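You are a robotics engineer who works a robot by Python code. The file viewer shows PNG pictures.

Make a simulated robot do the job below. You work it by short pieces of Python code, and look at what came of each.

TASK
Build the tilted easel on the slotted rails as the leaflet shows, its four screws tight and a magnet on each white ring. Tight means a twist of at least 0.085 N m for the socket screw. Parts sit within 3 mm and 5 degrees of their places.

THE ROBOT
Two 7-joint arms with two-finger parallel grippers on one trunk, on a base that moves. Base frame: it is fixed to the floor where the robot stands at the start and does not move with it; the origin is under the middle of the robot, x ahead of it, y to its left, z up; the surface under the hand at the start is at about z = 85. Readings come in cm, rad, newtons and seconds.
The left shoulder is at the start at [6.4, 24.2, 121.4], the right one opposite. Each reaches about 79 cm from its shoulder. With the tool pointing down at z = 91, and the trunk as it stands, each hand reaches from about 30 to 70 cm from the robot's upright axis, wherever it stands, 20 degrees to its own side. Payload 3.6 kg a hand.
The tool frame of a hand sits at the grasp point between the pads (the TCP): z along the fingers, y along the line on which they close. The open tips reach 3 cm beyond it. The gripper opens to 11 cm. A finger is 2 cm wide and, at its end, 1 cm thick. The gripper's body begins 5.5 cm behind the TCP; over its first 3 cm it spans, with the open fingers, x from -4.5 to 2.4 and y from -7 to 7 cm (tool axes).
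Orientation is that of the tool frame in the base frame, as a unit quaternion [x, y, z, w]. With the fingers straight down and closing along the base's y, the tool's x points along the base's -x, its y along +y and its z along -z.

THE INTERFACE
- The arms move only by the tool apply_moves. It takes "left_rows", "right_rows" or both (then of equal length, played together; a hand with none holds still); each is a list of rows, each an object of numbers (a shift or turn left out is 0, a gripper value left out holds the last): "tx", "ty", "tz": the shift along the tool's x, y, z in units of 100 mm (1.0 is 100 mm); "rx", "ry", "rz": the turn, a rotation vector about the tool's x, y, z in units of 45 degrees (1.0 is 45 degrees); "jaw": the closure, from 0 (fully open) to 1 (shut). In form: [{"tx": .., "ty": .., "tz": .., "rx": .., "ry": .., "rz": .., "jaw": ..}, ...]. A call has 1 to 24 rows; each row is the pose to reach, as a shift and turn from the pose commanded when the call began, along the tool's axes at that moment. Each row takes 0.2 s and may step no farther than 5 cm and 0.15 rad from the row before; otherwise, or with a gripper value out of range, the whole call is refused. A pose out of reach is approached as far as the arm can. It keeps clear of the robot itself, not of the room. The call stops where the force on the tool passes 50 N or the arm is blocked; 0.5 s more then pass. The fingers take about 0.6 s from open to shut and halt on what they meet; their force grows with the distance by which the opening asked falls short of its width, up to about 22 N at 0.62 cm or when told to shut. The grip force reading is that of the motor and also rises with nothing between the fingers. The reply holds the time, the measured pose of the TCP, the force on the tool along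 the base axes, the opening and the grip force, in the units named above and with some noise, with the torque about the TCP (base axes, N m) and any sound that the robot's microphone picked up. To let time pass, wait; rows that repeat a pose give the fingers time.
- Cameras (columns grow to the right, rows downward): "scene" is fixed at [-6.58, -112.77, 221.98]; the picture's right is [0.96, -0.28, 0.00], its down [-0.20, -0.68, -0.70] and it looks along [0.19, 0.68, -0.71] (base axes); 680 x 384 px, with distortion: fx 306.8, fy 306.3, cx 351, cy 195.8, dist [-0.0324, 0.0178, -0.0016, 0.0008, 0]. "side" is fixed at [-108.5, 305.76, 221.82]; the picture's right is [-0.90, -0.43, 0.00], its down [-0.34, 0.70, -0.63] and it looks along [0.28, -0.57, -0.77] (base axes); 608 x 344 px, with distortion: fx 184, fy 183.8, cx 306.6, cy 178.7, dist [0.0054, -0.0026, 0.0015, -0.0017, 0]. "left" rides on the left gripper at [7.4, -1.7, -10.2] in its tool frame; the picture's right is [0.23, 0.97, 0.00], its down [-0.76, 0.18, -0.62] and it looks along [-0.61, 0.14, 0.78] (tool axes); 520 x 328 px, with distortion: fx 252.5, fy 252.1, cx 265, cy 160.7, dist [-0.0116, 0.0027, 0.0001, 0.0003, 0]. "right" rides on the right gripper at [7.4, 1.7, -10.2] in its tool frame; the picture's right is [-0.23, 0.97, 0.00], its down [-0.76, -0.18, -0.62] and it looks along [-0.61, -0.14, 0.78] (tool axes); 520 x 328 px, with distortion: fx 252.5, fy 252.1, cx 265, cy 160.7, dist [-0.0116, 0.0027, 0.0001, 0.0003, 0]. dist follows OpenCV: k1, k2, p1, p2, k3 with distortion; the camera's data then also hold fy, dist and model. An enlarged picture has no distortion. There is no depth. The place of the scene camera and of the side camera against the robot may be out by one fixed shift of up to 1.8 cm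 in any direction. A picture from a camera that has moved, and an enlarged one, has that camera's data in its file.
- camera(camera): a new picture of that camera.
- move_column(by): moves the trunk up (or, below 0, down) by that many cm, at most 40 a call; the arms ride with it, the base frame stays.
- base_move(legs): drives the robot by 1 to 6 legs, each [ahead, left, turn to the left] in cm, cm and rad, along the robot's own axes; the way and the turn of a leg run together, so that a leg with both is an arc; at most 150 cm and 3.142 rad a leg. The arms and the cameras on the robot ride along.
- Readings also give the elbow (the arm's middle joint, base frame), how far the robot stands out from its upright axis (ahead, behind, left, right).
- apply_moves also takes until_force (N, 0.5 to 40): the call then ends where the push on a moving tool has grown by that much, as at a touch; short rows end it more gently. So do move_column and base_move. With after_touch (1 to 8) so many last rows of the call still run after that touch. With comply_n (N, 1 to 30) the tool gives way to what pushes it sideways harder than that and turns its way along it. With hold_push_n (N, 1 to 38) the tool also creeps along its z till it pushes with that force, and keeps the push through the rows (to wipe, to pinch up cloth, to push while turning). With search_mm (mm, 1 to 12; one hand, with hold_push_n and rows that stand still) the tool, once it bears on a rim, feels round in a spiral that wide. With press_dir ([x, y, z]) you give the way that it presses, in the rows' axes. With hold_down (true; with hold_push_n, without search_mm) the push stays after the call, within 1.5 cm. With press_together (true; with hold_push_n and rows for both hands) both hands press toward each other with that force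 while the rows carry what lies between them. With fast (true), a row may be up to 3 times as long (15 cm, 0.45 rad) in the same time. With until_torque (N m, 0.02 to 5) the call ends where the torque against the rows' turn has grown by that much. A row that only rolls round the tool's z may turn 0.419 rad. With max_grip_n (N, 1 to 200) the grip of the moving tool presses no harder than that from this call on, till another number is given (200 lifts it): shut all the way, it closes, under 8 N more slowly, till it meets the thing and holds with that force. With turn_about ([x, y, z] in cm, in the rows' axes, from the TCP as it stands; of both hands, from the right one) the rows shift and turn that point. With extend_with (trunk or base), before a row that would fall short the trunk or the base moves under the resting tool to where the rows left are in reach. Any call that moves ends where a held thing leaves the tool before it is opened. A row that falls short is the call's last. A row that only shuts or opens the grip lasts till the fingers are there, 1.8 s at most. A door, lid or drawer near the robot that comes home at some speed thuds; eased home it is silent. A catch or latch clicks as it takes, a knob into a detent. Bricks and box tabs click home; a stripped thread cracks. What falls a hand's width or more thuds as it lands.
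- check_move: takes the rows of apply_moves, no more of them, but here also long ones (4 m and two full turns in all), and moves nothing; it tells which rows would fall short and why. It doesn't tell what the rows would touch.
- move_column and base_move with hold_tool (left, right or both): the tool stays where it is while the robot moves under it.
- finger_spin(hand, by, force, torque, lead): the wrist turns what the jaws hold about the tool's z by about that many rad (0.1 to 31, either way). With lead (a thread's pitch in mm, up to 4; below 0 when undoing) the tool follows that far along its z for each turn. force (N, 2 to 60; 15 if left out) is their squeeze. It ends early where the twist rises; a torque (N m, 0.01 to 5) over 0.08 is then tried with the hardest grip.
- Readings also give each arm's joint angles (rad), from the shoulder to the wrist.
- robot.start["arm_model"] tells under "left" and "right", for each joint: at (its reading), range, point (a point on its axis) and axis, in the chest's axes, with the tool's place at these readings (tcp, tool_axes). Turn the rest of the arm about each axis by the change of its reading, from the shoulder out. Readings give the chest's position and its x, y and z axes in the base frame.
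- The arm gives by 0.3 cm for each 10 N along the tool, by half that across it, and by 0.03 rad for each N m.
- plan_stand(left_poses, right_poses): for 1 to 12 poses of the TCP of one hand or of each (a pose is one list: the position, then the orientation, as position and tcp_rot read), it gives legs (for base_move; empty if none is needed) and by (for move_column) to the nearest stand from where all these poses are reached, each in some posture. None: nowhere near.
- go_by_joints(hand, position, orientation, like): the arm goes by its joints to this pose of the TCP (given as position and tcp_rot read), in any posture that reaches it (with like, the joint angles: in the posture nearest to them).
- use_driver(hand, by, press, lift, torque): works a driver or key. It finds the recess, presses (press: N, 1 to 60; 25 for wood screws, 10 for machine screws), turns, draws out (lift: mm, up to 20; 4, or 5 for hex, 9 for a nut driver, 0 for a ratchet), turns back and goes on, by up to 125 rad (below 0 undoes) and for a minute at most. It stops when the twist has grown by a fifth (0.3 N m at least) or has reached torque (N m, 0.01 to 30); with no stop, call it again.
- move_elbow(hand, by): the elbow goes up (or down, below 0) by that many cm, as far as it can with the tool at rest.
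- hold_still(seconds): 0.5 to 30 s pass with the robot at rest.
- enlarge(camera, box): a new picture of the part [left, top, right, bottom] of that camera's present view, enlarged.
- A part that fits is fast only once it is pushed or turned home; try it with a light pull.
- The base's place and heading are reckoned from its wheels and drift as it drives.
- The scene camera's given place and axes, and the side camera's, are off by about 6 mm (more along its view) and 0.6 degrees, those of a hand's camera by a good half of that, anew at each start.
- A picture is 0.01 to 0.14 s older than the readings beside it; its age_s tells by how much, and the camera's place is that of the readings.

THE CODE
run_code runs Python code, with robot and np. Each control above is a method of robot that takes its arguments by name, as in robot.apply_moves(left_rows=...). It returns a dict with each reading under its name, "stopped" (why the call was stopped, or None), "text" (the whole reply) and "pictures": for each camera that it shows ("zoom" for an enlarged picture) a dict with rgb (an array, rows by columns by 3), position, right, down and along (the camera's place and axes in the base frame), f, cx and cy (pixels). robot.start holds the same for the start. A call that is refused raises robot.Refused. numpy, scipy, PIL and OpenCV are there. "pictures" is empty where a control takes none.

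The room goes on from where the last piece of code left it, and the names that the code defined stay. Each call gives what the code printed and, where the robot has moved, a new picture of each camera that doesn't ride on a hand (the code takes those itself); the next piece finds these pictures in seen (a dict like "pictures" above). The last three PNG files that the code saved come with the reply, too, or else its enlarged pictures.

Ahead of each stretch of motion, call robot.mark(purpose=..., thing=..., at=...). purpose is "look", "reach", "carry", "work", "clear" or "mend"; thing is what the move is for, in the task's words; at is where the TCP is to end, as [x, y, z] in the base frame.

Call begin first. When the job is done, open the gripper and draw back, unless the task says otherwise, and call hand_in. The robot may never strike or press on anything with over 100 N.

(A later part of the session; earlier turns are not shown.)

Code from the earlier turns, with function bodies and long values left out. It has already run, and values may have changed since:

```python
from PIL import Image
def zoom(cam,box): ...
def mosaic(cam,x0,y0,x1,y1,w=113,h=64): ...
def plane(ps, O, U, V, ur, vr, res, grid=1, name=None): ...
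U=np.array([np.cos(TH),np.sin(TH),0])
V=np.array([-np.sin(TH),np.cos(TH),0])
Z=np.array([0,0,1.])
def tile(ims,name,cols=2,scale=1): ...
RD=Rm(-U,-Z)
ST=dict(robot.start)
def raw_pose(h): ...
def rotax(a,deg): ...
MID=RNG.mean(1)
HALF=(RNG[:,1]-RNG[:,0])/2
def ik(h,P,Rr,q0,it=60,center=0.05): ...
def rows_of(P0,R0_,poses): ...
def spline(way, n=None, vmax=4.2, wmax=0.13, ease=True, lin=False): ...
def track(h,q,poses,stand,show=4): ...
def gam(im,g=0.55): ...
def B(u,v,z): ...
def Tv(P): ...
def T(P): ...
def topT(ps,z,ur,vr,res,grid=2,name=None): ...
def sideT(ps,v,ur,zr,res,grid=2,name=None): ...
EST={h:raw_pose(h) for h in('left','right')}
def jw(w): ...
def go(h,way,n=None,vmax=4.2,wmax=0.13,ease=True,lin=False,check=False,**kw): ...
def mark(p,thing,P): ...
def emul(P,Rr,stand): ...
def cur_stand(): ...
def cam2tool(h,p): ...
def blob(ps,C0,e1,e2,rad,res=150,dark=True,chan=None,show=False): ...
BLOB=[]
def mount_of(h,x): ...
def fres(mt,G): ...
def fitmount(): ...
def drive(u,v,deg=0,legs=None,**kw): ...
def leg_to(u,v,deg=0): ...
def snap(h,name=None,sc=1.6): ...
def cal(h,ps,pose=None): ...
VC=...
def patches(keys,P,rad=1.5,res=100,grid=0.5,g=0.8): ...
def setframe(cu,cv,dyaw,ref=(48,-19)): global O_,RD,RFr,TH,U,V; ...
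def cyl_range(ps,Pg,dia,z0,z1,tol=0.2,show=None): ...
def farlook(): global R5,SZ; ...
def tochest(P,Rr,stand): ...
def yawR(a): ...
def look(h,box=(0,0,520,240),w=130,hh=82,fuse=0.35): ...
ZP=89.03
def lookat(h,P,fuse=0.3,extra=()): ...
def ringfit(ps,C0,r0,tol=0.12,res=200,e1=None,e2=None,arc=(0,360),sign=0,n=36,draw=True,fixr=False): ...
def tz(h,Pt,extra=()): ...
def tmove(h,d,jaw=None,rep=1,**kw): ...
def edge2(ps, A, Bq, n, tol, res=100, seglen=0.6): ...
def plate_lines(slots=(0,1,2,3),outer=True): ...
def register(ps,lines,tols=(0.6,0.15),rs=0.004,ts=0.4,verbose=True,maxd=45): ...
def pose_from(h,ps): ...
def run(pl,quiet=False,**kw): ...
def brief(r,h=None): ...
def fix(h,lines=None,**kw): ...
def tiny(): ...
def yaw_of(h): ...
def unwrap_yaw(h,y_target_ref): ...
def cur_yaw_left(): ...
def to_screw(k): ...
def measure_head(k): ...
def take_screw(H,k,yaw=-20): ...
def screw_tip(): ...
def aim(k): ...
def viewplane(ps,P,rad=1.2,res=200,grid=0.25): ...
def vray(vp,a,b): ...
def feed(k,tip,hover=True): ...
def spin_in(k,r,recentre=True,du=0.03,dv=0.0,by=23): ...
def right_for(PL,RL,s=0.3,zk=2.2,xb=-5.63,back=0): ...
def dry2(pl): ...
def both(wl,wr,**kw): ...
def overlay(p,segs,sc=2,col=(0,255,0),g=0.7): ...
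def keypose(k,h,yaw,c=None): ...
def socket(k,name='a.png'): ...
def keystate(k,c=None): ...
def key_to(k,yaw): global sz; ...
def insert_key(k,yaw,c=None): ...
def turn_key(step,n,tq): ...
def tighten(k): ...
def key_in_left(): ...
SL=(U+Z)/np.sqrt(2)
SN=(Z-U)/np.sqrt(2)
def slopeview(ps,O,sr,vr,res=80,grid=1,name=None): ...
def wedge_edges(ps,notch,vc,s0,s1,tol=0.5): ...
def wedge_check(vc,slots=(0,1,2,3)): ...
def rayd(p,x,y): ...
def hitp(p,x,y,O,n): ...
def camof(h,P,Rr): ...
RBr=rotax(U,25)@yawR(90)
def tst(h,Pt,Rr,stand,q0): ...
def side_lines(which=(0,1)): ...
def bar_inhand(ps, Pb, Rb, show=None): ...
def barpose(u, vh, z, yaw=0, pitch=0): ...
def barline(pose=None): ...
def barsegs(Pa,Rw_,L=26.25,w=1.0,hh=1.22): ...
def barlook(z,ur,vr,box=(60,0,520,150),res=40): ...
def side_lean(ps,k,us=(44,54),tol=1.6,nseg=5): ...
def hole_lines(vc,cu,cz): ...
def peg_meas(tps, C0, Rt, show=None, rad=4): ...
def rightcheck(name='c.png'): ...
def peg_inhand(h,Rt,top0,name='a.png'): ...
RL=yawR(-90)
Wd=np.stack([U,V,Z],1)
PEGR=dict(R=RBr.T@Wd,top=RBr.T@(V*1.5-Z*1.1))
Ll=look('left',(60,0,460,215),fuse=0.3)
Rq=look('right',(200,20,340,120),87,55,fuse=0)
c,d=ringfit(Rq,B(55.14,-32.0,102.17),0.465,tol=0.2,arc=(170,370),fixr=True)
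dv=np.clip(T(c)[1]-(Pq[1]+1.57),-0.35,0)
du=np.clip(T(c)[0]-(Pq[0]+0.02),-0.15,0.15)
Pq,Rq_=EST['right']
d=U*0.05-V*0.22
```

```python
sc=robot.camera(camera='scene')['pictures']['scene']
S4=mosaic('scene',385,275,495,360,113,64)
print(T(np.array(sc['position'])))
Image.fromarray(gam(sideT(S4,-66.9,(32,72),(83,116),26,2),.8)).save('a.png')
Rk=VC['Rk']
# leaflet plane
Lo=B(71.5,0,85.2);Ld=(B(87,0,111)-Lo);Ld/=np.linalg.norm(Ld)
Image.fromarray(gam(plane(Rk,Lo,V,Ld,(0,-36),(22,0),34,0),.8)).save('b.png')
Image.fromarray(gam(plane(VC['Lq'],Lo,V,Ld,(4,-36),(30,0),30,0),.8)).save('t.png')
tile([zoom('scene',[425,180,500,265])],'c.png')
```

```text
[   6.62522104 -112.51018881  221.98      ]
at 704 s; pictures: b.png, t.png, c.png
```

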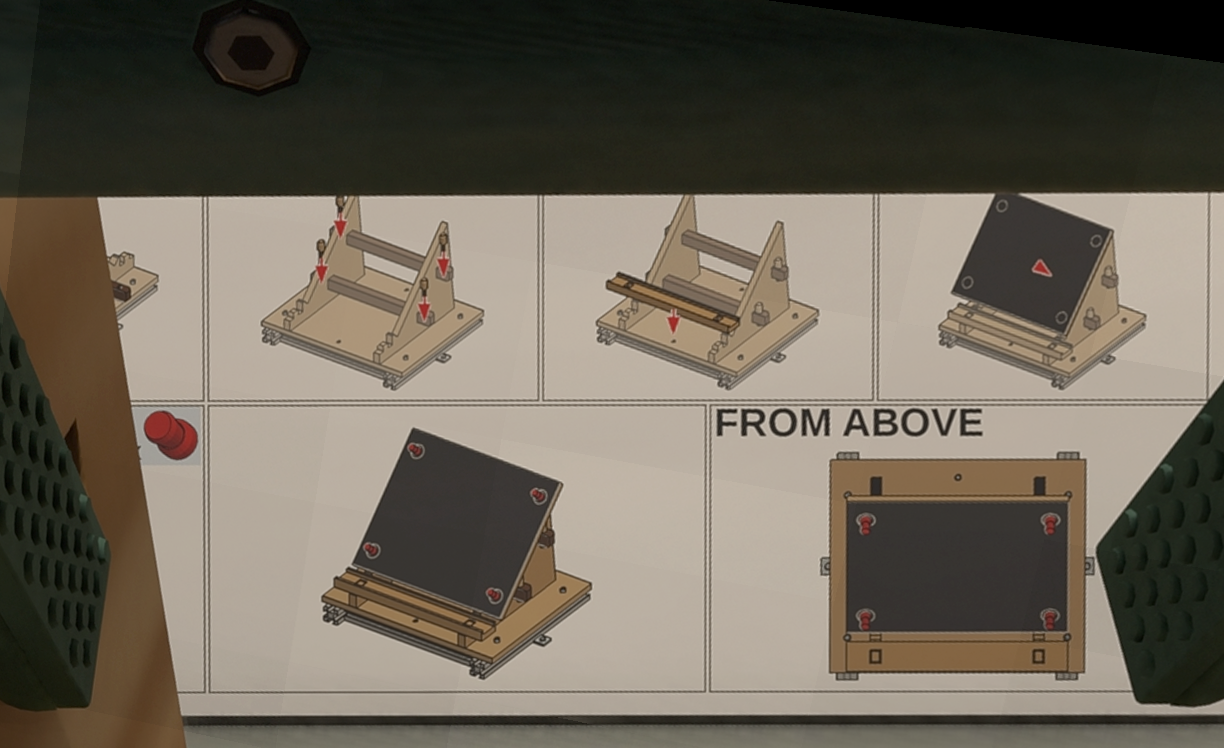

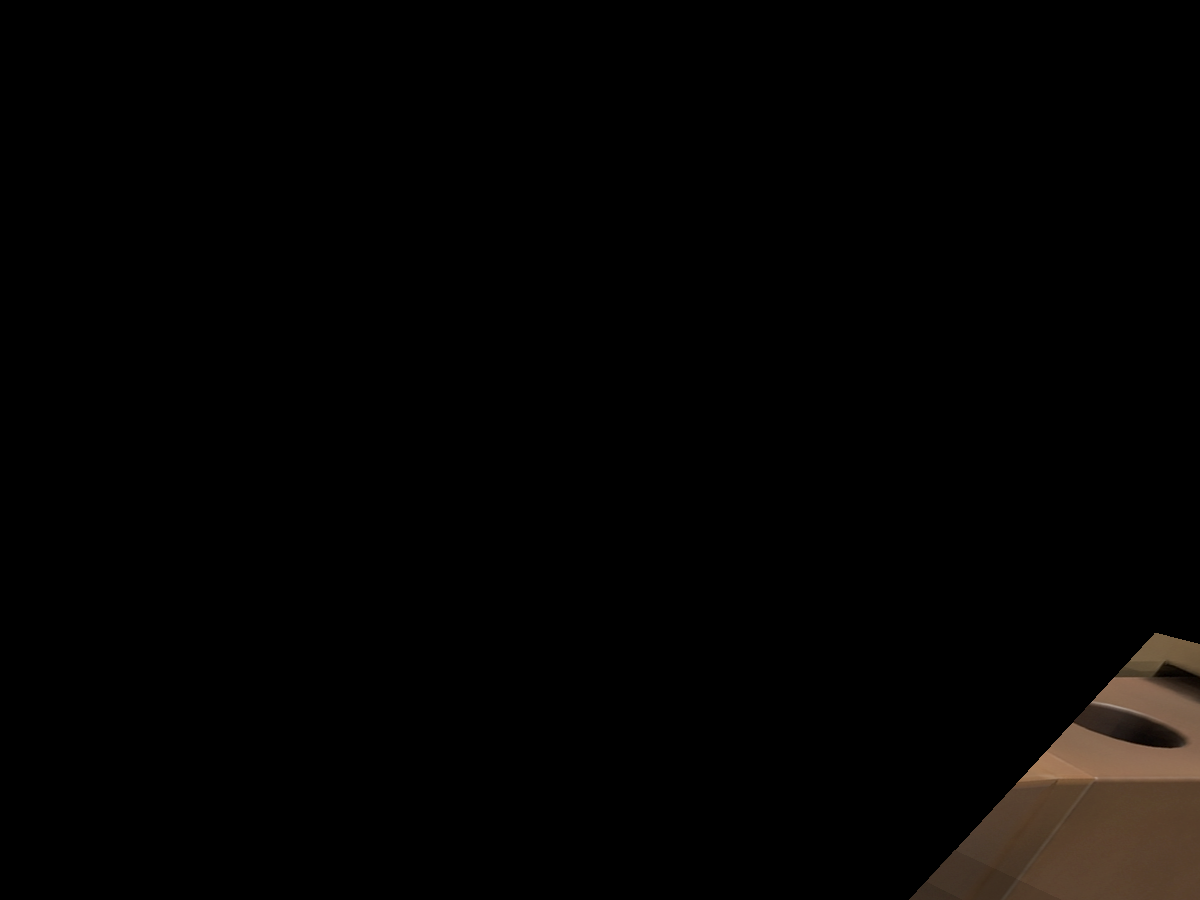

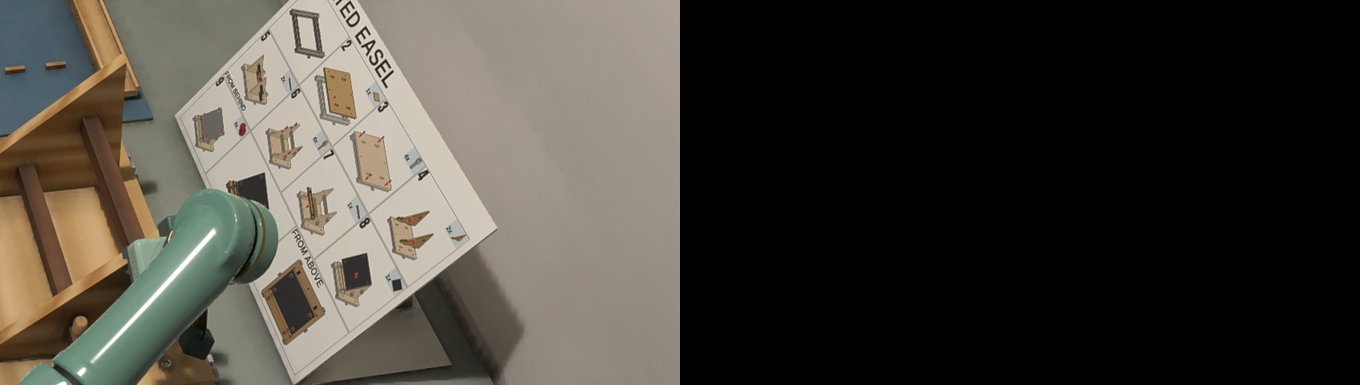

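```python
Image.fromarray(gam(sideT(S4,-66.9,(32,72),(83,116),28,2),.8)).save('a.png')
Image.fromarray(gam(sideT(VC['Rw2'],-65.75,(40,70),(84,114),30,2),.6)).save('b.png')
Image.fromarray(gam(plane(Rk,Lo,V,Ld,(-19,-32),(10,0),90,0),.8)).save('c.png')
```

```text
at 704 s; pictures: a.png, b.png, c.png
```

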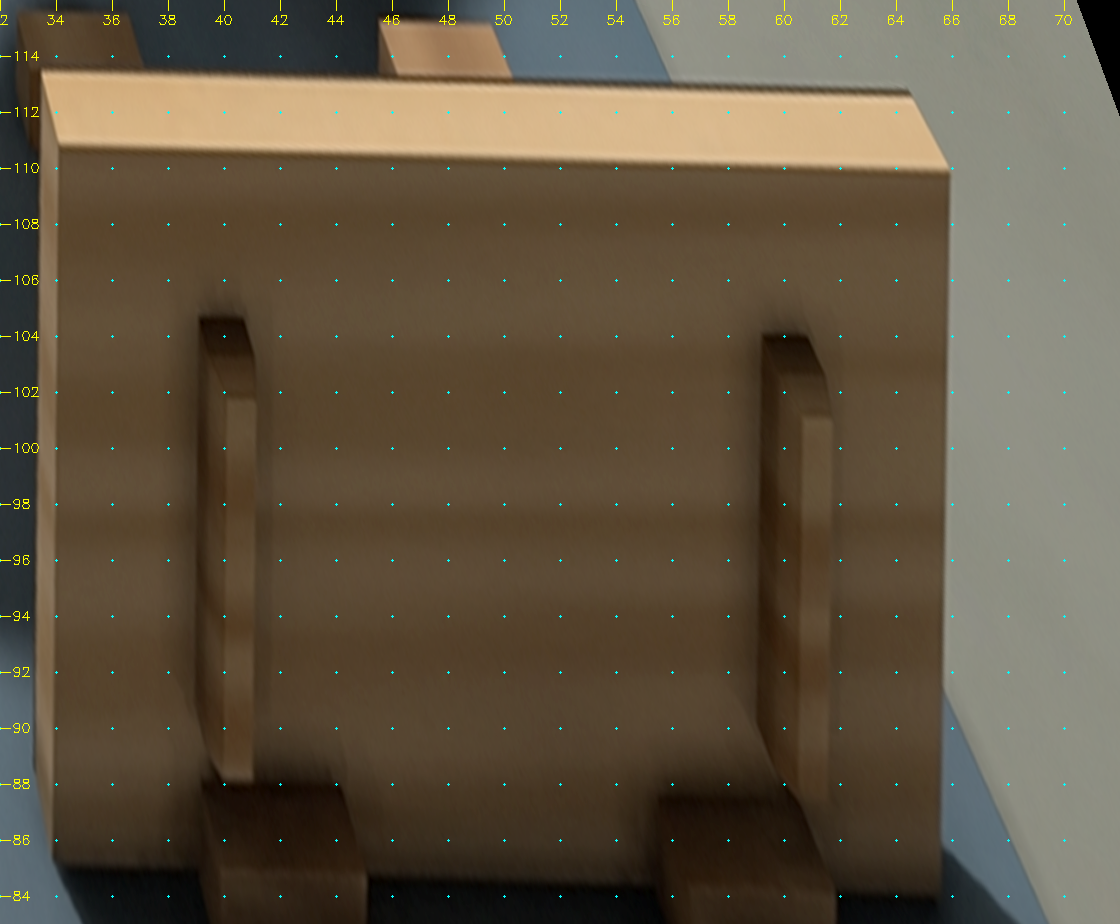

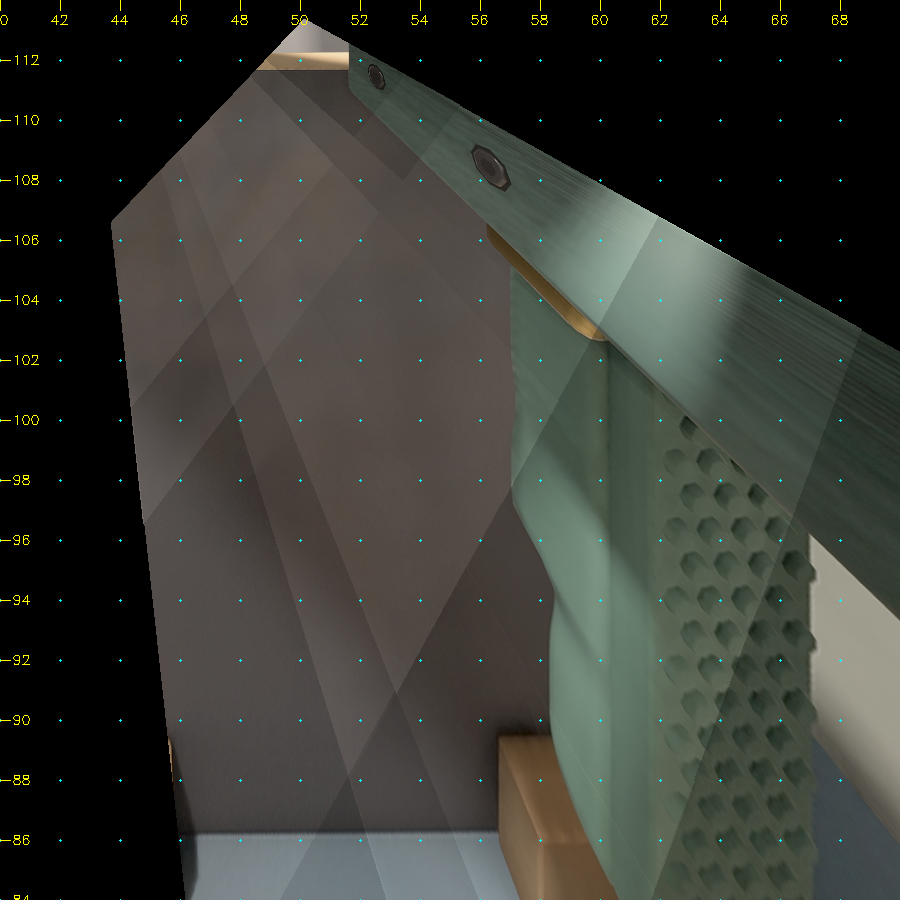

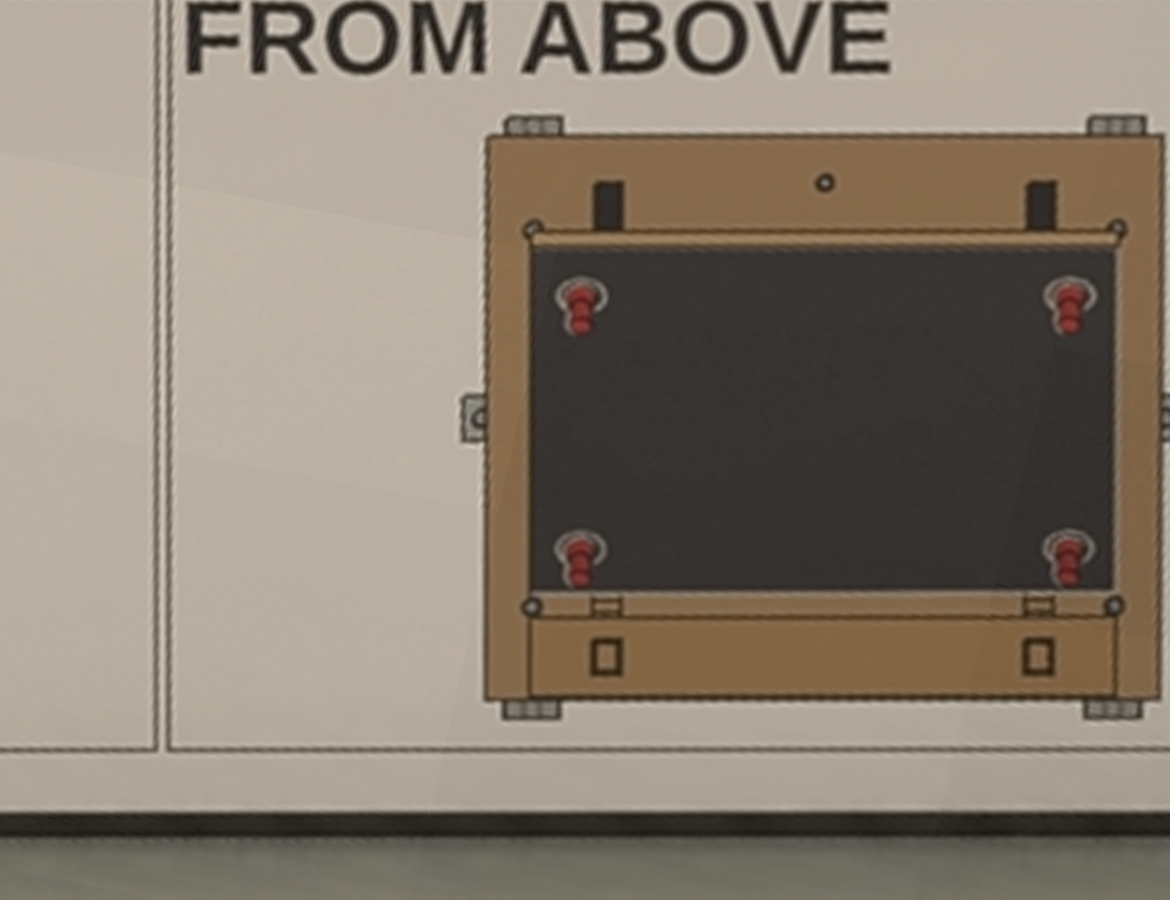

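```python
PSI=25
RG=rotax(V,-PSI)@RD   # grip in the rack
def boardR(yaw,tilt): return rotax(Z,yaw-90)@rotax(V,tilt)@rotax(Z,90)   # rack attitude -> attitude
print(Tv((boardR(90,45)@RG).T).round(2))
SN_=(Z-U)/np.sqrt(2);SL_=(Z+U)/np.sqrt(2);print(Tv(SN),Tv(SL))
BH=26.0;BT=1.2
GO=-0.5*U-1.3*Z     # TCP from the top edge's middle, rack axes
def bpose(top,yaw,tilt):
    Q=boardR(yaw,tilt);return top+Q@GO,Q@RG
TOP0=B(51.4,-66.6,111.4);TOPF=B(39.55,-19,92.5)+SL_*BH+SN_*BT/2
wayB=[bpose(TOP0,0,0),bpose(TOP0+Z*5,0,0),bpose(B(52,-62,118),25,8),bpose(B(54,-54,118.5),65,25),bpose(B(56,-42,117),88,41),bpose(TOPF+SN_*4+SL_*2.5-V*8,90,45),bpose(TOPF+SN_*2.5+SL_*2,90,45),bpose(TOPF,90,45)]
psB=spline(wayB);print(len(psB))
qr=np.array(ST['right_joint angles'])
for stand in[(8,-12,5,0),(9,-14,0,0),(7,-12,10,0),(7,-10,10,4)]:
    print('stand',stand)
    q,e=ik('right',*tochest(*wayB[0],stand),np.array([1.84,1.0,-1.5,1.7,2.2,-2.0,1.3]),80,0.05)
    track('right',q,psB,stand,5)
tiny()
```

```text
[[-0.3  -0.91 -0.3 ]
 [-0.71  0.    0.71]
 [-0.64  0.42 -0.64]]
[-0.70710678 -0.          0.70710678] [0.70710678 0.         0.70710678]
23
stand (8, -12, 5, 0)
0 [ 51. -67. 112.] [ 1.52  1.81 -1.19  1.81  2.09 -1.6   0.57] e0.000 elbow [ 15. -66. 123.]
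5 [ 52. -61. 117.] [ 1.5   1.66 -1.    1.62  2.58 -1.96  0.29] e0.000 elbow [ 19. -66. 123.]
8 [ 52. -58. 117.] [ 1.54  1.48 -1.    1.45  2.86 -2.34  0.3 ] e0.049 elbow [ 25. -65. 122.]
9 [ 53. -57. 117.] [ 1.73  1.42 -1.2   1.39  2.86 -2.46  0.32] e0.214 elbow [ 26. -65. 123.]
10 [ 53. -55. 117.] [ 2.07  1.36 -1.63  1.33  2.86 -2.52  0.27] e0.388 elbow [ 28. -64. 125.]
11 [ 54. -53. 117.] [ 2.37  1.25 -2.06  1.26  2.86 -2.52  0.17] e0.578 elbow [ 29. -63. 128.]
12 [ 54. -51. 117.] [ 2.56  1.06 -2.45  1.19  2.86 -2.52  0.02] e0.835 elbow [ 31. -60. 133.]
13 [ 54. -48. 117.] [ 2.61  0.81 -2.57  1.08  2.86 -2.58 -0.06] e1.122 elbow [ 34. -55. 138.]
14 [ 55. -45. 116.] [ 2.63  0.61 -2.57  1.03  2.86 -2.64 -0.03] e1.385 elbow [ 36. -50. 141.]
15 [ 55. -41. 116.] [ 2.65  0.48 -2.57  1.04  2.86 -2.62  0.02] e1.554 elbow [ 36. -46. 143.]
16 [ 55. -37. 116.] [ 2.66  0.37 -2.57  1.04  2.86 -2.6   0.08] e1.673 elbow [ 36. -43. 144.]
17 [ 55. -32. 115.] [ 2.66  0.27 -2.57  1.03  2.86 -2.6   0.14] e1.801 elbow [ 36. -40. 145.]
18 [ 55. -28. 115.] [ 2.68  0.16 -2.57  1.01  2.86 -2.59  0.21] e1.935 elbow [ 36. -37. 146.]
19 [ 56. -24. 115.] [ 2.7   0.07 -2.57  0.98  2.86 -2.59  0.3 ] e2.060 elbow [ 35. -34. 146.]
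20 [ 56. -20. 114.] [ 2.71 -0.02 -2.57  0.95  2.86 -2.59  0.39] e2.181 elbow [ 35. -31. 147.]
21 [ 56. -19. 112.] [ 2.46  0.29 -2.29  1.09  2.86 -2.36  0.31] e1.595 elbow [ 40. -40. 141.]
22 [ 57. -19. 110.] [ 1.73  0.51 -1.55  1.16  2.86 -2.26  0.29] e0.492 elbow [ 46. -45. 123.]
worst margin 0.00
stand (9, -14, 0, 0)
0 [ 51. -67. 112.] [ 1.5   1.68 -1.15  1.86  2.07 -1.63  0.68] e0.000 elbow [ 15. -69. 123.]
5 [ 52. -61. 117.] [ 1.53  1.53 -1.01  1.68  2.54 -1.96  0.38] e0.000 elbow [ 19. -69. 122.]
9 [ 53. -57. 117.] [ 1.75  1.3  -1.25  1.44  2.86 -2.35  0.3 ] e0.142 elbow [ 26. -67. 123.]
10 [ 53. -55. 117.] [ 1.96  1.24 -1.53  1.37  2.86 -2.39  0.23] e0.302 elbow [ 28. -66. 125.]
11 [ 54. -53. 117.] [ 2.16  1.15 -1.83  1.3   2.86 -2.42  0.15] e0.488 elbow [ 30. -65. 128.]
12 [ 54. -51. 117.] [ 2.33  1.   -2.14  1.22  2.86 -2.47  0.07] e0.735 elbow [ 32. -63. 131.]
13 [ 54. -48. 117.] [ 2.48  0.75 -2.5   1.1   2.86 -2.55 -0.04] e1.117 elbow [ 34. -58. 137.]
14 [ 55. -45. 116.] [ 2.56  0.41 -2.57  0.96  2.86 -2.66 -0.05] e1.523 elbow [ 36. -49. 142.]
15 [ 55. -41. 116.] [ 2.66  0.21 -2.57  0.95  2.86 -2.67  0.06] e1.828 elbow [ 35. -43. 145.]
16 [ 55. -37. 116.] [ 2.72  0.09 -2.57  0.98  2.86 -2.64  0.15] e1.999 elbow [ 34. -39. 147.]
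17 [ 55. -32. 115.] [ 2.76 -0.02 -2.57  0.96  2.86 -2.63  0.22] e2.156 elbow [ 33. -36. 148.]
18 [ 55. -28. 115.] [ 2.82 -0.16 -2.57  0.93  2.86 -2.64  0.32] e2.356 elbow [ 31. -31. 148.]
19 [ 56. -24. 115.] [ 2.91 -0.29 -2.57  0.91  2.86 -2.64  0.45] e2.572 elbow [ 28. -27. 148.]
20 [ 56. -20. 114.] [ 2.97 -0.39 -2.57  0.91  2.86 -2.61  0.57] e2.729 elbow [ 26. -24. 148.]
21 [ 56. -19. 112.] [ 2.29  0.33 -1.97  1.21  2.86 -2.08  0.28] e1.312 elbow [ 41. -45. 138.]
22 [ 57. -19. 110.] [ 1.61  0.32 -1.33  1.07  2.86 -2.38  0.44] e0.373 elbow [ 46. -45. 120.]
worst margin 0.00
stand (7, -12, 10, 0)
0 [ 51. -67. 112.] [ 1.56  1.93 -1.24  1.8   2.11 -1.59  0.53] e0.000 elbow [ 15. -65. 124.]
5 [ 52. -61. 117.] [ 1.51  1.79 -1.04  1.62  2.6  -1.94  0.25] e0.000 elbow [ 19. -66. 124.]
8 [ 52. -58. 117.] [ 1.41  1.61 -0.9   1.46  2.86 -2.31  0.24] e0.068 elbow [ 24. -65. 123.]
9 [ 53. -57. 117.] [ 1.48  1.53 -0.94  1.4   2.86 -2.52  0.35] e0.254 elbow [ 27. -64. 122.]
10 [ 53. -55. 117.] [ 1.96  1.47 -1.43  1.34  2.86 -2.7   0.46] e0.509 elbow [ 28. -64. 123.]
11 [ 54. -53. 117.] [ 2.57  1.37 -2.19  1.29  2.86 -2.65  0.31] e0.660 elbow [ 29. -63. 127.]
12 [ 54. -51. 117.] [ 2.75  1.15 -2.57  1.22  2.86 -2.54  0.05] e0.802 elbow [ 31. -60. 133.]
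13 [ 54. -48. 117.] [ 2.71  0.97 -2.57  1.15  2.86 -2.58  0.01] e1.010 elbow [ 34. -57. 136.]
14 [ 55. -45. 116.] [ 2.69  0.79 -2.57  1.1   2.86 -2.62 -0.  ] e1.233 elbow [ 36. -53. 139.]
15 [ 55. -41. 116.] [ 2.67  0.68 -2.57  1.11  2.86 -2.59  0.03] e1.359 elbow [ 37. -50. 141.]
16 [ 55. -37. 116.] [ 2.65  0.59 -2.57  1.12  2.86 -2.56  0.06] e1.449 elbow [ 38. -47. 142.]
17 [ 55. -32. 115.] [ 2.62  0.49 -2.57  1.11  2.86 -2.55  0.1 ] e1.545 elbow [ 38. -44. 143.]
18 [ 55. -28. 115.] [ 2.61  0.4  -2.57  1.09  2.86 -2.54  0.15] e1.640 elbow [ 39. -42. 143.]
19 [ 56. -24. 115.] [ 2.59  0.32 -2.57  1.06  2.86 -2.53  0.21] e1.733 elbow [ 39. -39. 144.]
20 [ 56. -20. 114.] [ 2.57  0.23 -2.57  1.01  2.86 -2.54  0.28] e1.842 elbow [ 40. -36. 144.]
21 [ 56. -19. 112.] [ 2.3   0.49 -2.21  1.13  2.86 -2.31  0.22] e1.260 elbow [ 44. -43. 136.]
22 [ 57. -19. 110.] [ 1.72  0.65 -1.55  1.24  2.86 -2.22  0.28] e0.456 elbow [ 47. -46. 122.]
worst margin 0.00
stand (7, -10, 10, 4)
0 [ 51. -67. 112.] [ 1.54  1.95 -1.36  1.76  2.05 -1.41  0.39] e0.000 elbow [ 14. -63. 127.]
5 [ 52. -61. 117.] [ 1.56  1.82 -1.21  1.59  2.53 -1.81  0.08] e0.000 elbow [ 18. -64. 127.]
9 [ 53. -57. 117.] [ 1.49  1.58 -1.1   1.37  2.86 -2.33  0.08] e0.101 elbow [ 26. -63. 126.]
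10 [ 53. -55. 117.] [ 1.59  1.5  -1.19  1.32  2.86 -2.51  0.17] e0.277 elbow [ 28. -62. 126.]
11 [ 54. -53. 117.] [ 1.99  1.43 -1.63  1.27  2.86 -2.64  0.23] e0.487 elbow [ 30. -61. 127.]
12 [ 54. -51. 117.] [ 2.42  1.3  -2.23  1.22  2.86 -2.6   0.09] e0.645 elbow [ 31. -60. 131.]
13 [ 54. -48. 117.] [ 2.56  1.08 -2.57  1.16  2.86 -2.54 -0.11] e0.846 elbow [ 34. -57. 136.]
14 [ 55. -45. 116.] [ 2.52  0.9  -2.57  1.11  2.86 -2.58 -0.12] e1.041 elbow [ 37. -53. 139.]
15 [ 55. -41. 116.] [ 2.5   0.8  -2.57  1.12  2.86 -2.55 -0.09] e1.137 elbow [ 39. -50. 140.]
16 [ 55. -37. 116.] [ 2.47  0.73 -2.57  1.15  2.86 -2.51 -0.07] e1.200 elbow [ 40. -48. 141.]
17 [ 55. -32. 115.] [ 2.44  0.65 -2.57  1.15  2.86 -2.47 -0.04] e1.264 elbow [ 41. -46. 141.]
18 [ 55. -28. 115.] [ 2.41  0.58 -2.56  1.16  2.86 -2.44 -0.01] e1.320 elbow [ 42. -44. 141.]
19 [ 56. -24. 115.] [ 2.29  0.62 -2.34  1.19  2.86 -2.35  0.06] e1.155 elbow [ 43. -44. 139.]
20 [ 56. -20. 114.] [ 1.87  0.71 -1.78  1.27  2.86 -2.19  0.16] e0.588 elbow [ 45. -46. 129.]
21 [ 56. -19. 112.] [ 1.57  0.69 -1.39  1.28  2.86 -2.26  0.31] e0.331 elbow [ 46. -45. 123.]
22 [ 57. -19. 110.] [ 1.48  0.68 -1.28  1.27  2.86 -2.3   0.35] e0.262 elbow [ 46. -45. 121.]
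worst margin 0.00
at 704 s; pictures: none, as the robot has not moved
```

```python
def chk2(h,poses,stand,lead=()):
    seq=[(p[0],p[1],stand) for p in list(lead)+list(poses)]
    P0,R0_=raw_pose(h);rows=rows_of(P0,R0_,[emul(P,Rr,s) for P,Rr,s in seq])
    return robot.check_move(**{h+'_rows':rows})['text']
def wayboard(psi):
    global RG
    RG=rotax(V,-psi)@RD
    return [bpose(TOP0,0,0),bpose(TOP0+Z*5,0,0),bpose(B(52,-62,118),25,8),bpose(B(54,-54,118.5),65,25),bpose(B(56,-42,117),88,41),bpose(TOPF+SN_*4+SL_*2.5-V*8,90,45),bpose(TOPF+SN_*2.5+SL_*2,90,45),bpose(TOPF,90,45)]
for psi in(25,0):
    wb=wayboard(psi);lead=[(wb[0][0]+Z*6,wb[0][1])]
    for stand in[(8,-12,5,0),(8,-12,5,10),(8,-20,10,10),(9,-25,0,12),(9,-18,10,18)]:
        print(psi,stand,chk2('right',wb,stand,lead)[:260])
tiny()
```

```text
25 (8, -12, 5, 0) right hand would fall short: row 5, 6, 7, 8, 9 (row 5: joint 5 at its end (1 is at the shoulder); short by 4.7 cm and 0.454 rad; another posture of the arm reaches the last pose; with extend_with the robot looks for a place from which the rows are in reach)
25 (8, -12, 5, 10) right hand would fall short: row 5, 6, 7, 8, 9 (row 5: joint 5 at its end (1 is at the shoulder); short by 1.2 cm and 0.122 rad; another posture of the arm reaches the last pose; with extend_with the robot looks for a place from which the rows are in reach)
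25 (8, -20, 10, 10) right hand would fall short: row 6, 7, 8 (row 6: joint 5 at its end (1 is at the shoulder); short by 11.5 cm and 0.471 rad; another posture of the arm reaches the last pose; with extend_with the robot looks for a place from which the rows are in reach)
25 (9, -25, 0, 12) right hand would fall short: row 6, 7 (row 6: joint 5 at its end (1 is at the shoulder); short by 6.1 cm and 0.244 rad; another posture of the arm reaches the last pose; with extend_with the robot looks for a place from which the rows are in reach)
25 (9, -18, 10, 18) right hand would fall short: row 6, 7 (row 6: joint 5 at its end (1 is at the shoulder); short by 3.9 cm and 0.157 rad; another posture of the arm reaches the last pose; with extend_with the robot looks for a place from which the rows are in reach)
0 (8, -12, 5, 0) right hand would fall short: row 5, 6, 7, 8, 9 (row 5: joint 1, 3, 5 at its end (1 is at the shoulder); short by 8.1 cm and 0.768 rad; another posture of the arm reaches the last pose; with extend_with the robot looks for a place from which the rows are in rea
0 (8, -12, 5, 10) right hand would fall short: row 5, 6, 7, 8, 9 (row 5: joint 5 at its end (1 is at the shoulder); short by 1.8 cm and 0.175 rad; another posture of the arm reaches the last pose; with extend_with the robot looks for a place from which the rows are in reach)
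0 (8, -20, 10, 10) right hand would fall short: row 5, 6, 7, 8, 9 (row 5: joint 3, 5 at its end (1 is at the shoulder); short by 1.1 cm and 0.105 rad; another posture of the arm reaches the last pose; with extend_with the robot looks for a place from which the rows are in reach)
0 (9, -25, 0, 12) right hand would fall short: row 6, 7, 8, 9 (row 6: joint 5 at its end (1 is at the shoulder); short by 11.6 cm and 0.471 rad; the last pose is in reach with the trunk moved by -5.0 cm; with extend_with the robot looks for a place from which the rows are in re
0 (9, -18, 10, 18) right hand would fall short: row 6, 7, 8, 9 (row 6: joint 5 at its end (1 is at the shoulder); short by 4.3 cm and 0.175 rad; another posture of the arm reaches the last pose; with extend_with the robot looks for a place from which the rows are in reach)
at 704 s; pictures: scene, side
```

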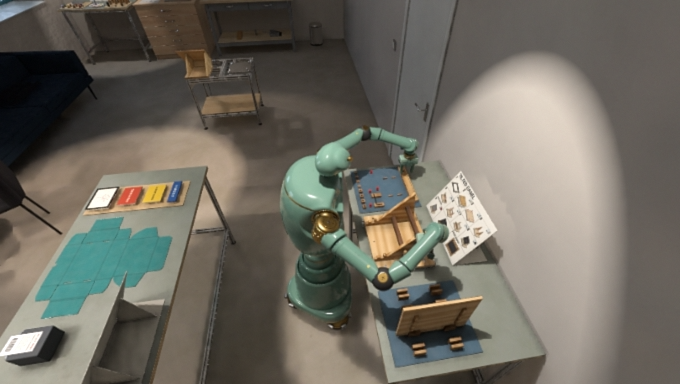

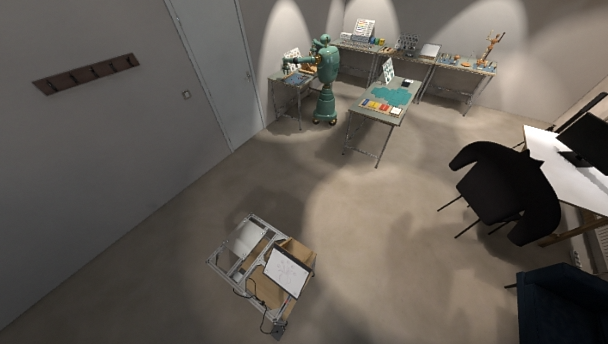

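```python
import time
t0=time.time()
seed=np.array([1.2,0.6,-0.9,1.3,2.4,-2.1,0.0])
res=[]
for psi in(25,33):
    wb=wayboard(psi)
    for su,sv,sh in [(8,-12,5),(8,-20,0),(8,-28,0),(9,-35,0),(8,-28,15),(8,-36,15),(8,-44,25),(8,-20,15),(8,-36,25)]:
        for sz in(-5,5,15):
            st=(su,sv,sh,sz);o=[]
            for k in(7,6,0):
                q,e=ik('right',*tochest(*wb[k],st),seed if k else np.array([1.6,1.3,-1.3,1.8,2.1,-1.7,0.8]),70,0.2)
                o.append((round(float(np.min(HALF-np.abs(q-MID))),2) if e<3e-3 else -round(e,2),q.round(1)))
            res.append((min(o[0][0],o[1][0]),psi,st,o))
res.sort(key=lambda x:-x[0])
for m,psi,st,o in res[:22]: print(m,psi,st,'final',o[0][0],o[0][1],'hover',o[1][0],'pick',o[2][0],o[2][1])
print(time.time()-t0);tiny()
```

```text
0.51 33 (8, -36, 25, 15) final 0.57 [ 1.   0.3 -0.7  1.2  2.3 -1.9  0.3] hover 0.51 pick -0.09 [ 0.9  2.1 -1.6  2.5  0.6 -0.9  1.9]
0.5 33 (8, -44, 25, 5) final 0.52 [ 1.2  0.1 -0.7  1.   2.3 -2.   0.5] hover 0.5 pick -0.46 [ 1.1  2.  -1.2  2.5  1.4 -1.4  1.8]
0.46 33 (8, -44, 25, 15) final 0.46 [ 1.1  0.1 -0.7  0.9  2.1 -1.9  0.3] hover 0.49 pick -0.28 [ 0.8  1.8 -1.4  2.5  0.8 -1.4  2.1]
0.44 33 (8, -36, 15, 15) final 0.44 [ 1.1  0.  -0.8  0.9  2.3 -2.   0.2] hover 0.47 pick 0.01 [ 0.7  1.8 -1.2  2.5  0.8 -1.1  1.8]
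0.4 25 (8, -36, 25, 15) final 0.47 [ 1.1  0.3 -0.8  1.1  2.4 -2.1  0.4] hover 0.4 pick -0.01 [ 0.8  2.1 -1.4  2.5  0.9 -0.9  1.7]
0.38 33 (8, -28, 15, 15) final 0.44 [ 1.   0.3 -0.8  1.2  2.4 -2.   0.3] hover 0.38 pick 0.16 [ 0.8  2.  -1.4  2.4  0.8 -0.7  1.5]
0.37 25 (8, -44, 25, 5) final 0.44 [ 1.3  0.  -0.8  0.8  2.4 -2.2  0.5] hover 0.37 pick -0.29 [ 1.   2.  -0.9  2.5  1.6 -1.4  1.8]
0.37 25 (8, -44, 25, 15) final 0.37 [ 1.2 -0.  -0.7  0.6  2.2 -2.1  0.3] hover 0.42 pick -0.18 [ 0.8  1.8 -1.2  2.5  1.  -1.3  2. ]
0.36 33 (8, -36, 15, 5) final 0.41 [ 1.3  0.1 -0.8  1.   2.5 -2.1  0.5] hover 0.36 pick -0.12 [ 1.1  1.9 -1.1  2.5  1.4 -1.2  1.5]
0.35 25 (8, -36, 15, 15) final 0.35 [ 1.2 -0.1 -0.8  0.7  2.3 -2.2  0.3] hover 0.4 pick 0.07 [ 0.7  1.8 -1.1  2.4  1.1 -1.1  1.6]
0.35 33 (8, -36, 25, 5) final 0.4 [ 1.2  0.4 -0.8  1.3  2.5 -2.   0.6] hover 0.35 pick -0.24 [ 1.4  2.3 -1.4  2.5  1.4 -1.1  1.3]
0.34 33 (8, -44, 25, -5) final 0.39 [ 1.4  0.1 -0.7  1.   2.5 -2.1  0.7] hover 0.34 pick -0.26 [ 1.1  2.1 -0.6  2.5  2.  -1.5  1.7]
0.28 25 (8, -28, 15, 15) final 0.35 [ 1.2  0.3 -1.   1.   2.5 -2.1  0.3] hover 0.28 pick 0.21 [ 0.7  2.  -1.2  2.3  1.2 -0.8  1.2]
0.25 33 (8, -20, 15, 15) final 0.3 [ 1.   0.5 -0.9  1.3  2.6 -2.   0.2] hover 0.25 pick 0.37 [ 0.8  2.1 -1.4  2.1  0.9 -0.3  1.1]
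0.24 33 (8, -20, 0, 15) final 0.32 [ 1.2  0.1 -0.9  0.8  2.5 -2.3  0.2] hover 0.24 pick 0.46 [ 0.8  1.7 -1.1  2.   1.3 -0.8  0.9]
0.22 25 (8, -36, 15, 5) final 0.29 [ 1.4  0.  -0.9  0.9  2.6 -2.2  0.5] hover 0.22 pick 0.01 [ 1.   1.9 -0.9  2.5  1.6 -1.3  1.4]
0.21 25 (8, -36, 25, 5) final 0.27 [ 1.3  0.4 -0.9  1.2  2.6 -2.1  0.6] hover 0.21 pick -0.11 [ 1.3  2.2 -1.3  2.5  1.6 -1.3  1.3]
0.21 33 (8, -28, 0, 5) final 0.28 [ 1.4 -0.1 -0.9  0.7  2.6 -2.3  0.4] hover 0.21 pick 0.22 [ 1.1  1.6 -1.   2.3  1.5 -1.3  1.2]
0.2 33 (8, -28, 15, 5) final 0.26 [ 1.2  0.4 -0.9  1.3  2.6 -2.1  0.5] hover 0.2 pick 0.09 [ 1.2  2.1 -1.3  2.4  1.5 -1.   1.1]
0.19 25 (8, -44, 25, -5) final 0.24 [ 1.5  0.  -0.8  0.8  2.6 -2.3  0.7] hover 0.19 pick -0.11 [ 0.9  2.1 -0.4  2.5  2.2 -1.5  1.6]
0.19 33 (8, -36, 15, -5) final 0.24 [ 1.4  0.1 -0.8  1.   2.6 -2.2  0.7] hover 0.19 pick 0.0 [ 1.   2.  -0.6  2.5  1.9 -1.4  1.4]
0.18 33 (8, -36, 25, -5) final 0.23 [ 1.4  0.4 -0.8  1.3  2.6 -2.   0.8] hover 0.18 pick -0.09 [ 1.6  2.2 -1.   2.5  2.  -1.6  1.3]
7.1932761669158936
at 704 s; pictures: none, as the robot has not moved
```

```python
def bpose_b(bot,yaw,tilt):
    Q=boardR(yaw,tilt);return bpose(bot+Q@Z*BH,yaw,tilt)
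BOT0=TOP0-Z*BH;BOTF=TOPF-SL_*BH;print(T(BOTF),T(TOPF))
def wayboard2(psi):
    global RG
    RG=rotax(V,-psi)@RD
    return [bpose_b(BOT0,0,0),bpose_b(BOT0+Z*4.5,0,0),bpose_b(B(49,-63,93),22,0),bpose_b(B(43,-54,95.5),70,5),bpose_b(B(38.8,-42,96.8),90,14),bpose_b(B(38.3,-24,96.8),90,25),bpose_b(BOTF+SN_*1.0+SL_*2.2,90,40),bpose_b(BOTF,90,45)]
for psi in(30,):
    wb=wayboard2(psi);lead=[(wb[0][0]+Z*6,wb[0][1])];psB=spline(wb)
    sub=[psB[i] for i in np.unique(np.linspace(0,len(psB)-1,21).round().astype(int))]
    for stand in[(8,-20,5,15),(8,-24,8,15),(8,-26,12,15),(8,-24,8,10),(8,-22,0,15),(8,-24,8,20)]:
        st=(stand[0],stand[1],stand[2],stand[3]-cur_stand()[3])
        print(psi,stand,chk2('right',[wb[0]]+sub,st,lead)[:200])
        q,e=ik('right',*tochest(*wb[0],stand),np.array([1.6,1.3,-1.3,1.8,2.1,-1.7,0.8]),80,0.1);ms=[]
        for p_ in psB:
            q,e=ik('right',*tochest(p_[0],p_[1],stand),q,30,0.1);ms.append(np.min(HALF-np.abs(q-MID)) if e<3e-3 else -e)
        print(np.round(ms,2))
tiny()
```

```text
[ 39.12573593 -19.          92.92426407] [ 57.51051224 -19.         111.30904038]
30 (8, -20, 5, 15) every row is in reach
[0.42 0.39 0.36 0.35 0.34 0.34 0.34 0.35 0.36 0.37 0.37 0.37 0.34 0.31 0.31 0.34 0.38 0.41 0.43 0.41 0.35 0.29 0.27 0.27]
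30 (8, -24, 8, 15) every row is in reach
[0.29 0.26 0.24 0.22 0.21 0.21 0.21 0.22 0.23 0.24 0.25 0.26 0.26 0.26 0.28 0.3  0.35 0.43 0.5  0.47 0.41 0.35 0.34 0.35]
30 (8, -26, 12, 15) every row is in reach
[0.22 0.18 0.16 0.14 0.13 0.13 0.14 0.14 0.15 0.16 0.17 0.18 0.18 0.19 0.21 0.24 0.29 0.38 0.5  0.51 0.45 0.39 0.37 0.37]
30 (8, -24, 8, 10) every row is in reach
[0.26 0.25 0.23 0.22 0.21 0.21 0.22 0.23 0.24 0.25 0.27 0.27 0.25 0.22 0.22 0.25 0.3  0.35 0.38 0.36 0.31 0.25 0.23 0.24]
30 (8, -22, 0, 15) every row is in reach
[0.41 0.38 0.35 0.34 0.33 0.33 0.33 0.34 0.35 0.36 0.37 0.39 0.39 0.36 0.35 0.37 0.4  0.44 0.45 0.42 0.37 0.32 0.33 0.35]
30 (8, -24, 8, 20) every row is in reach
[0.35 0.3  0.27 0.25 0.24 0.24 0.24 0.24 0.25 0.26 0.27 0.27 0.27 0.28 0.29 0.31 0.37 0.45 0.57 0.58 0.51 0.46 0.46 0.47]
at 704 s; pictures: scene, side
```

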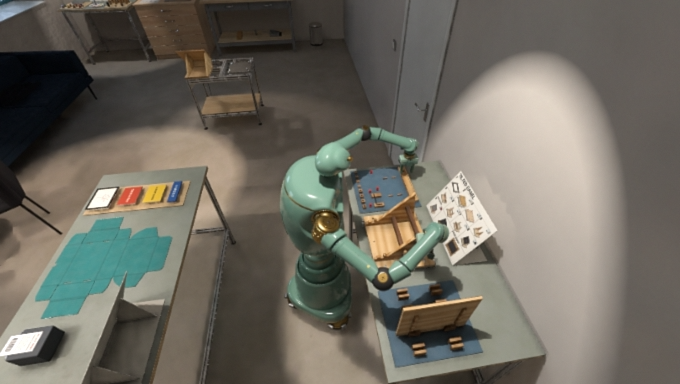

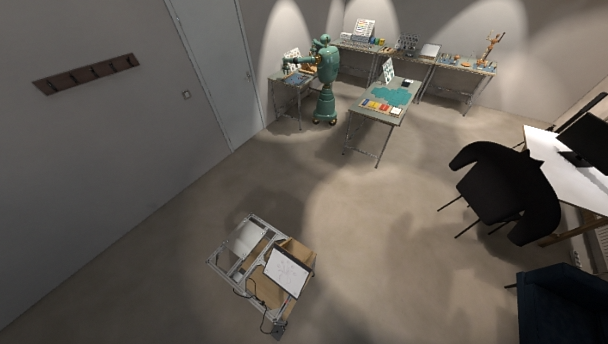

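```python
Pq,Rq_=EST['right'];q0=T(Pq)
mark('clear','fourth peg',B(44,-38.5,107))
r=run({'right':[(Pq,Rq_,jw(2.8))]},quiet=True)
t=peg_inhand('right',PEGR['R'],PEGR['top'],'a.png')
RL2=rotax(Z,0.2)@RL
mark('reach','ledge',B(66.32,30.4,89.55))
wr=[(B(q0[0]-0.3,q0[1]-2.2,q0[2]+1.9),RBr,jw(3)),(B(51,-38,108),RBr),(B(44,-38.5,107),RBr,jw(4))]
wl=[(B(66.33,30.4,91.5),RL2,jw(5.5)),(B(66.32,30.4,89.6),RL2,jw(5.3))]
pl=both(wl,wr,vmax=2.5);c=dry2(pl);print(c)
if 'every row' in c:
    r=run(pl)
    Ll=look('left',(100,0,420,215),fuse=0.3)
    Image.fromarray(gam(topT(Ll,88.15,(62,71),(24,38),70,1),.7)).save('b.png');print(T(EST['left'][0]))
    snap('right','c.png')
```

```text
head c,w (array([0.038, 0.031]), array([1.623, 1.607])) shank c,w (array([ 0.051, -0.004]), array([0.502, 0.933]))
every row is in reach
t=706.5 stopped=None
  left T[66.3  30.48 89.6 ] z[ 0.001 -0.001 -1.   ] x[ 0.     1.    -0.001] F[ 0.3  0.6 -0.8] M[0.02 0.   0.01] w=5.28 g=0.2 q=[ 1.65  0.89 -1.83  1.15  2.1  -1.52 -0.77]
  right T[ 44.14 -38.66 107.05] z[-0.003  0.418 -0.909] x[ 0.002 -0.909 -0.418] F[-0.1  0.6 -0.9] M[-0.01  0.01  0.02] w=3.98 g=0.0 q=[ 1.32  1.21 -0.92  1.98  2.56 -1.99 -0.23]
[66.31832152 30.45821757 89.61253513]
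at 707 s; pictures: scene, side, a.png, b.png, c.png
```

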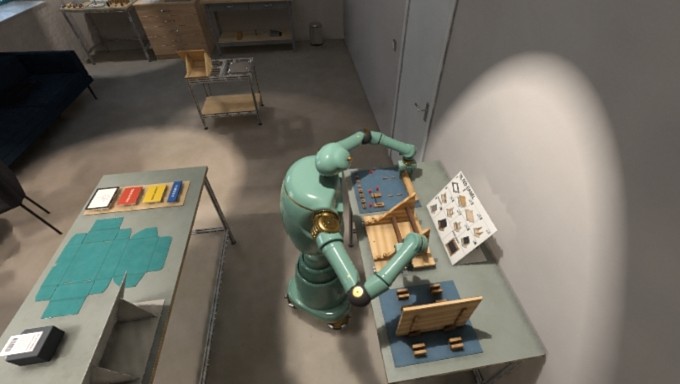

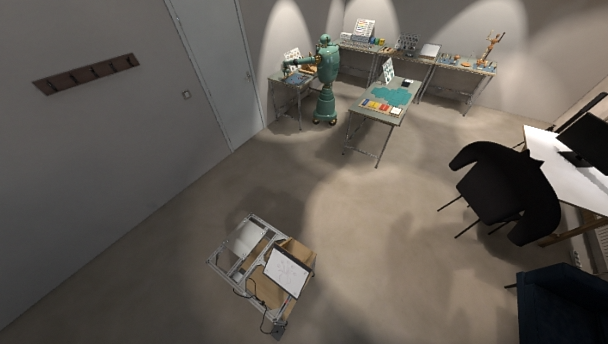

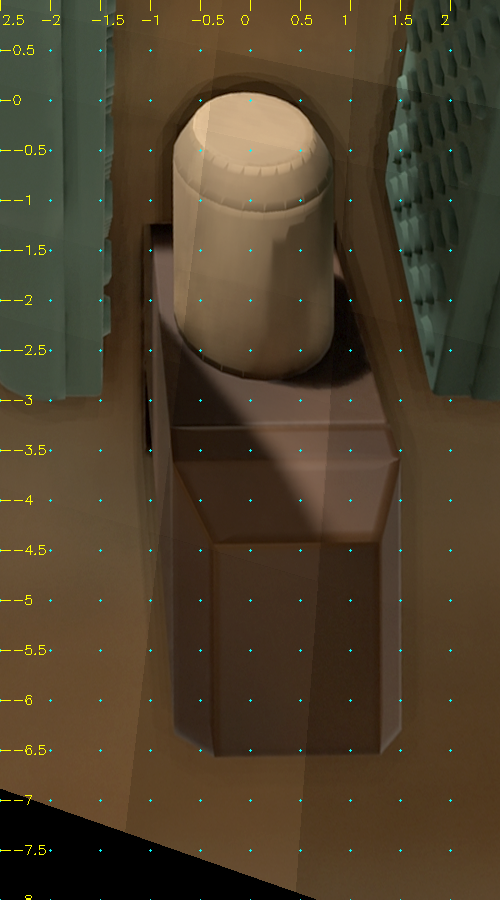

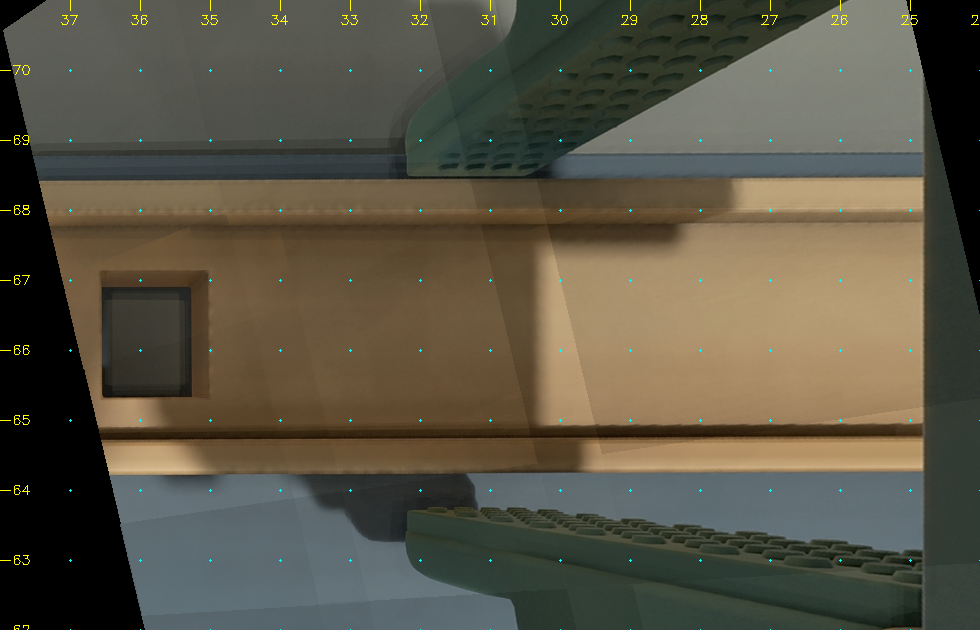

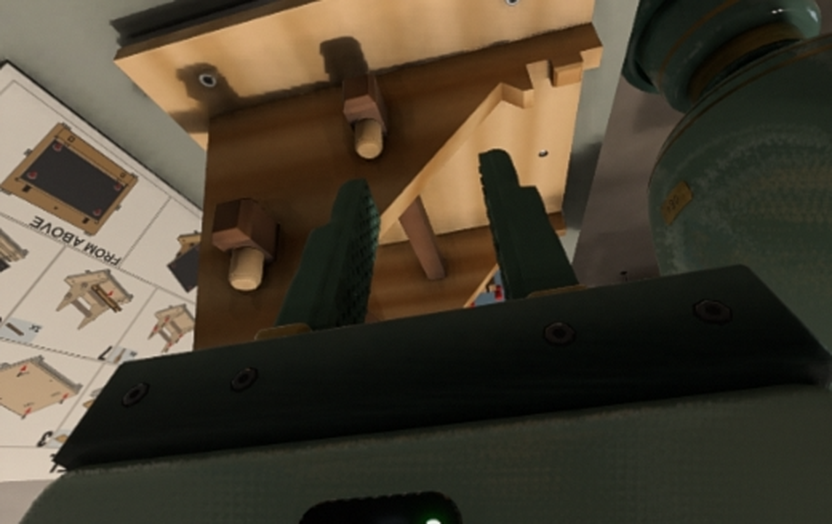

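```python
def out_lines(k):
    vo=(-6.75,-31.25)[k];Ls=[]
    for u in np.arange(34,60,4): Ls.append((B(u,vo,ZP),B(u+3.5,vo,ZP),V))
    for u in np.arange(41,56,4): Ls.append((B(u,vo,u+52.95),B(u+3.5,vo,u+3.5+52.95),U))
    for z in np.arange(90,108,4): Ls.append((B(60.5,vo,z),B(60.5,vo,z+3.5),U)) if False else None
    return Ls
Rn=register(look('right',(40,0,430,215),87,55,fuse=0),plate_lines(())+out_lines(1),tols=(0.6,0.15),maxd=45);VC['Rn']=Rn
print(T(pose_from('right',Rn)[0]))
Image.fromarray(gam(sideT(Rn,-31.25,(32,44),(88,97),90,0.5),.7)).save('c.png')
Pg=EST['left']
r=run({'left':[(Pg[0],Pg[1],1.0)]})
Qb=rotax(Z,0.2)
LED=dict(P=Pg[1].T@(B(66.31,35.69,87.55)-Pg[0]),R=Pg[1].T@Qb@Wd)
def ledpose(u,vh,zf,yaw=0):
    Rt_=rotax(Z,yaw)@Wd@LED['R'].T;return B(u,vh,zf)-Rt_@LED['P'],Rt_
mark('carry','ledge',ledpose(35.35,-7.5,92.73)[0])
r=go('left',[(Pg[0]+Z*3.5,Pg[1]),ledpose(54,34,94),ledpose(37,21,95.8),ledpose(35.3,-3,95.8),ledpose(35.3,-7.5,94.7)],vmax=3.4,check=True)
snap('left','a.png');snap('right','b.png')
```

```text
reg n=95 inl=77 med=0.014 dt [ 0.002 -0.464 -0.135] dr [ 0.49  0.2  -0.17] sd [0.044 0.021 0.039] [0.07 0.07 0.03]
[ 44.11968822 -39.03580238 106.98900373]
t=707.6 stopped=None
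  left T[66.26 30.54 89.58] z[ 0.  0. -1.] x[0. 1. 0.] F[ 0.3  0.  -0.5] M[ 0.03 -0.01 -0.03] w=4.15 g=22.6 q=[ 1.65  0.89 -1.83  1.15  2.1  -1.52 -0.77]
  left_mean force: [0.0, 0.01, -0.09]
NOT RUN: left hand would fall short: row 11, 12, 13, 14, 15, 16, 17 (row 11: joint 4 at its end (1 is at the shoulder); short by 0.4 cm and 0.0 rad; another posture of the arm reaches the last pose; with extend_with the robot looks for a place from which the rows are in reach)
at 708 s; pictures: scene, side, c.png, a.png, b.png
```

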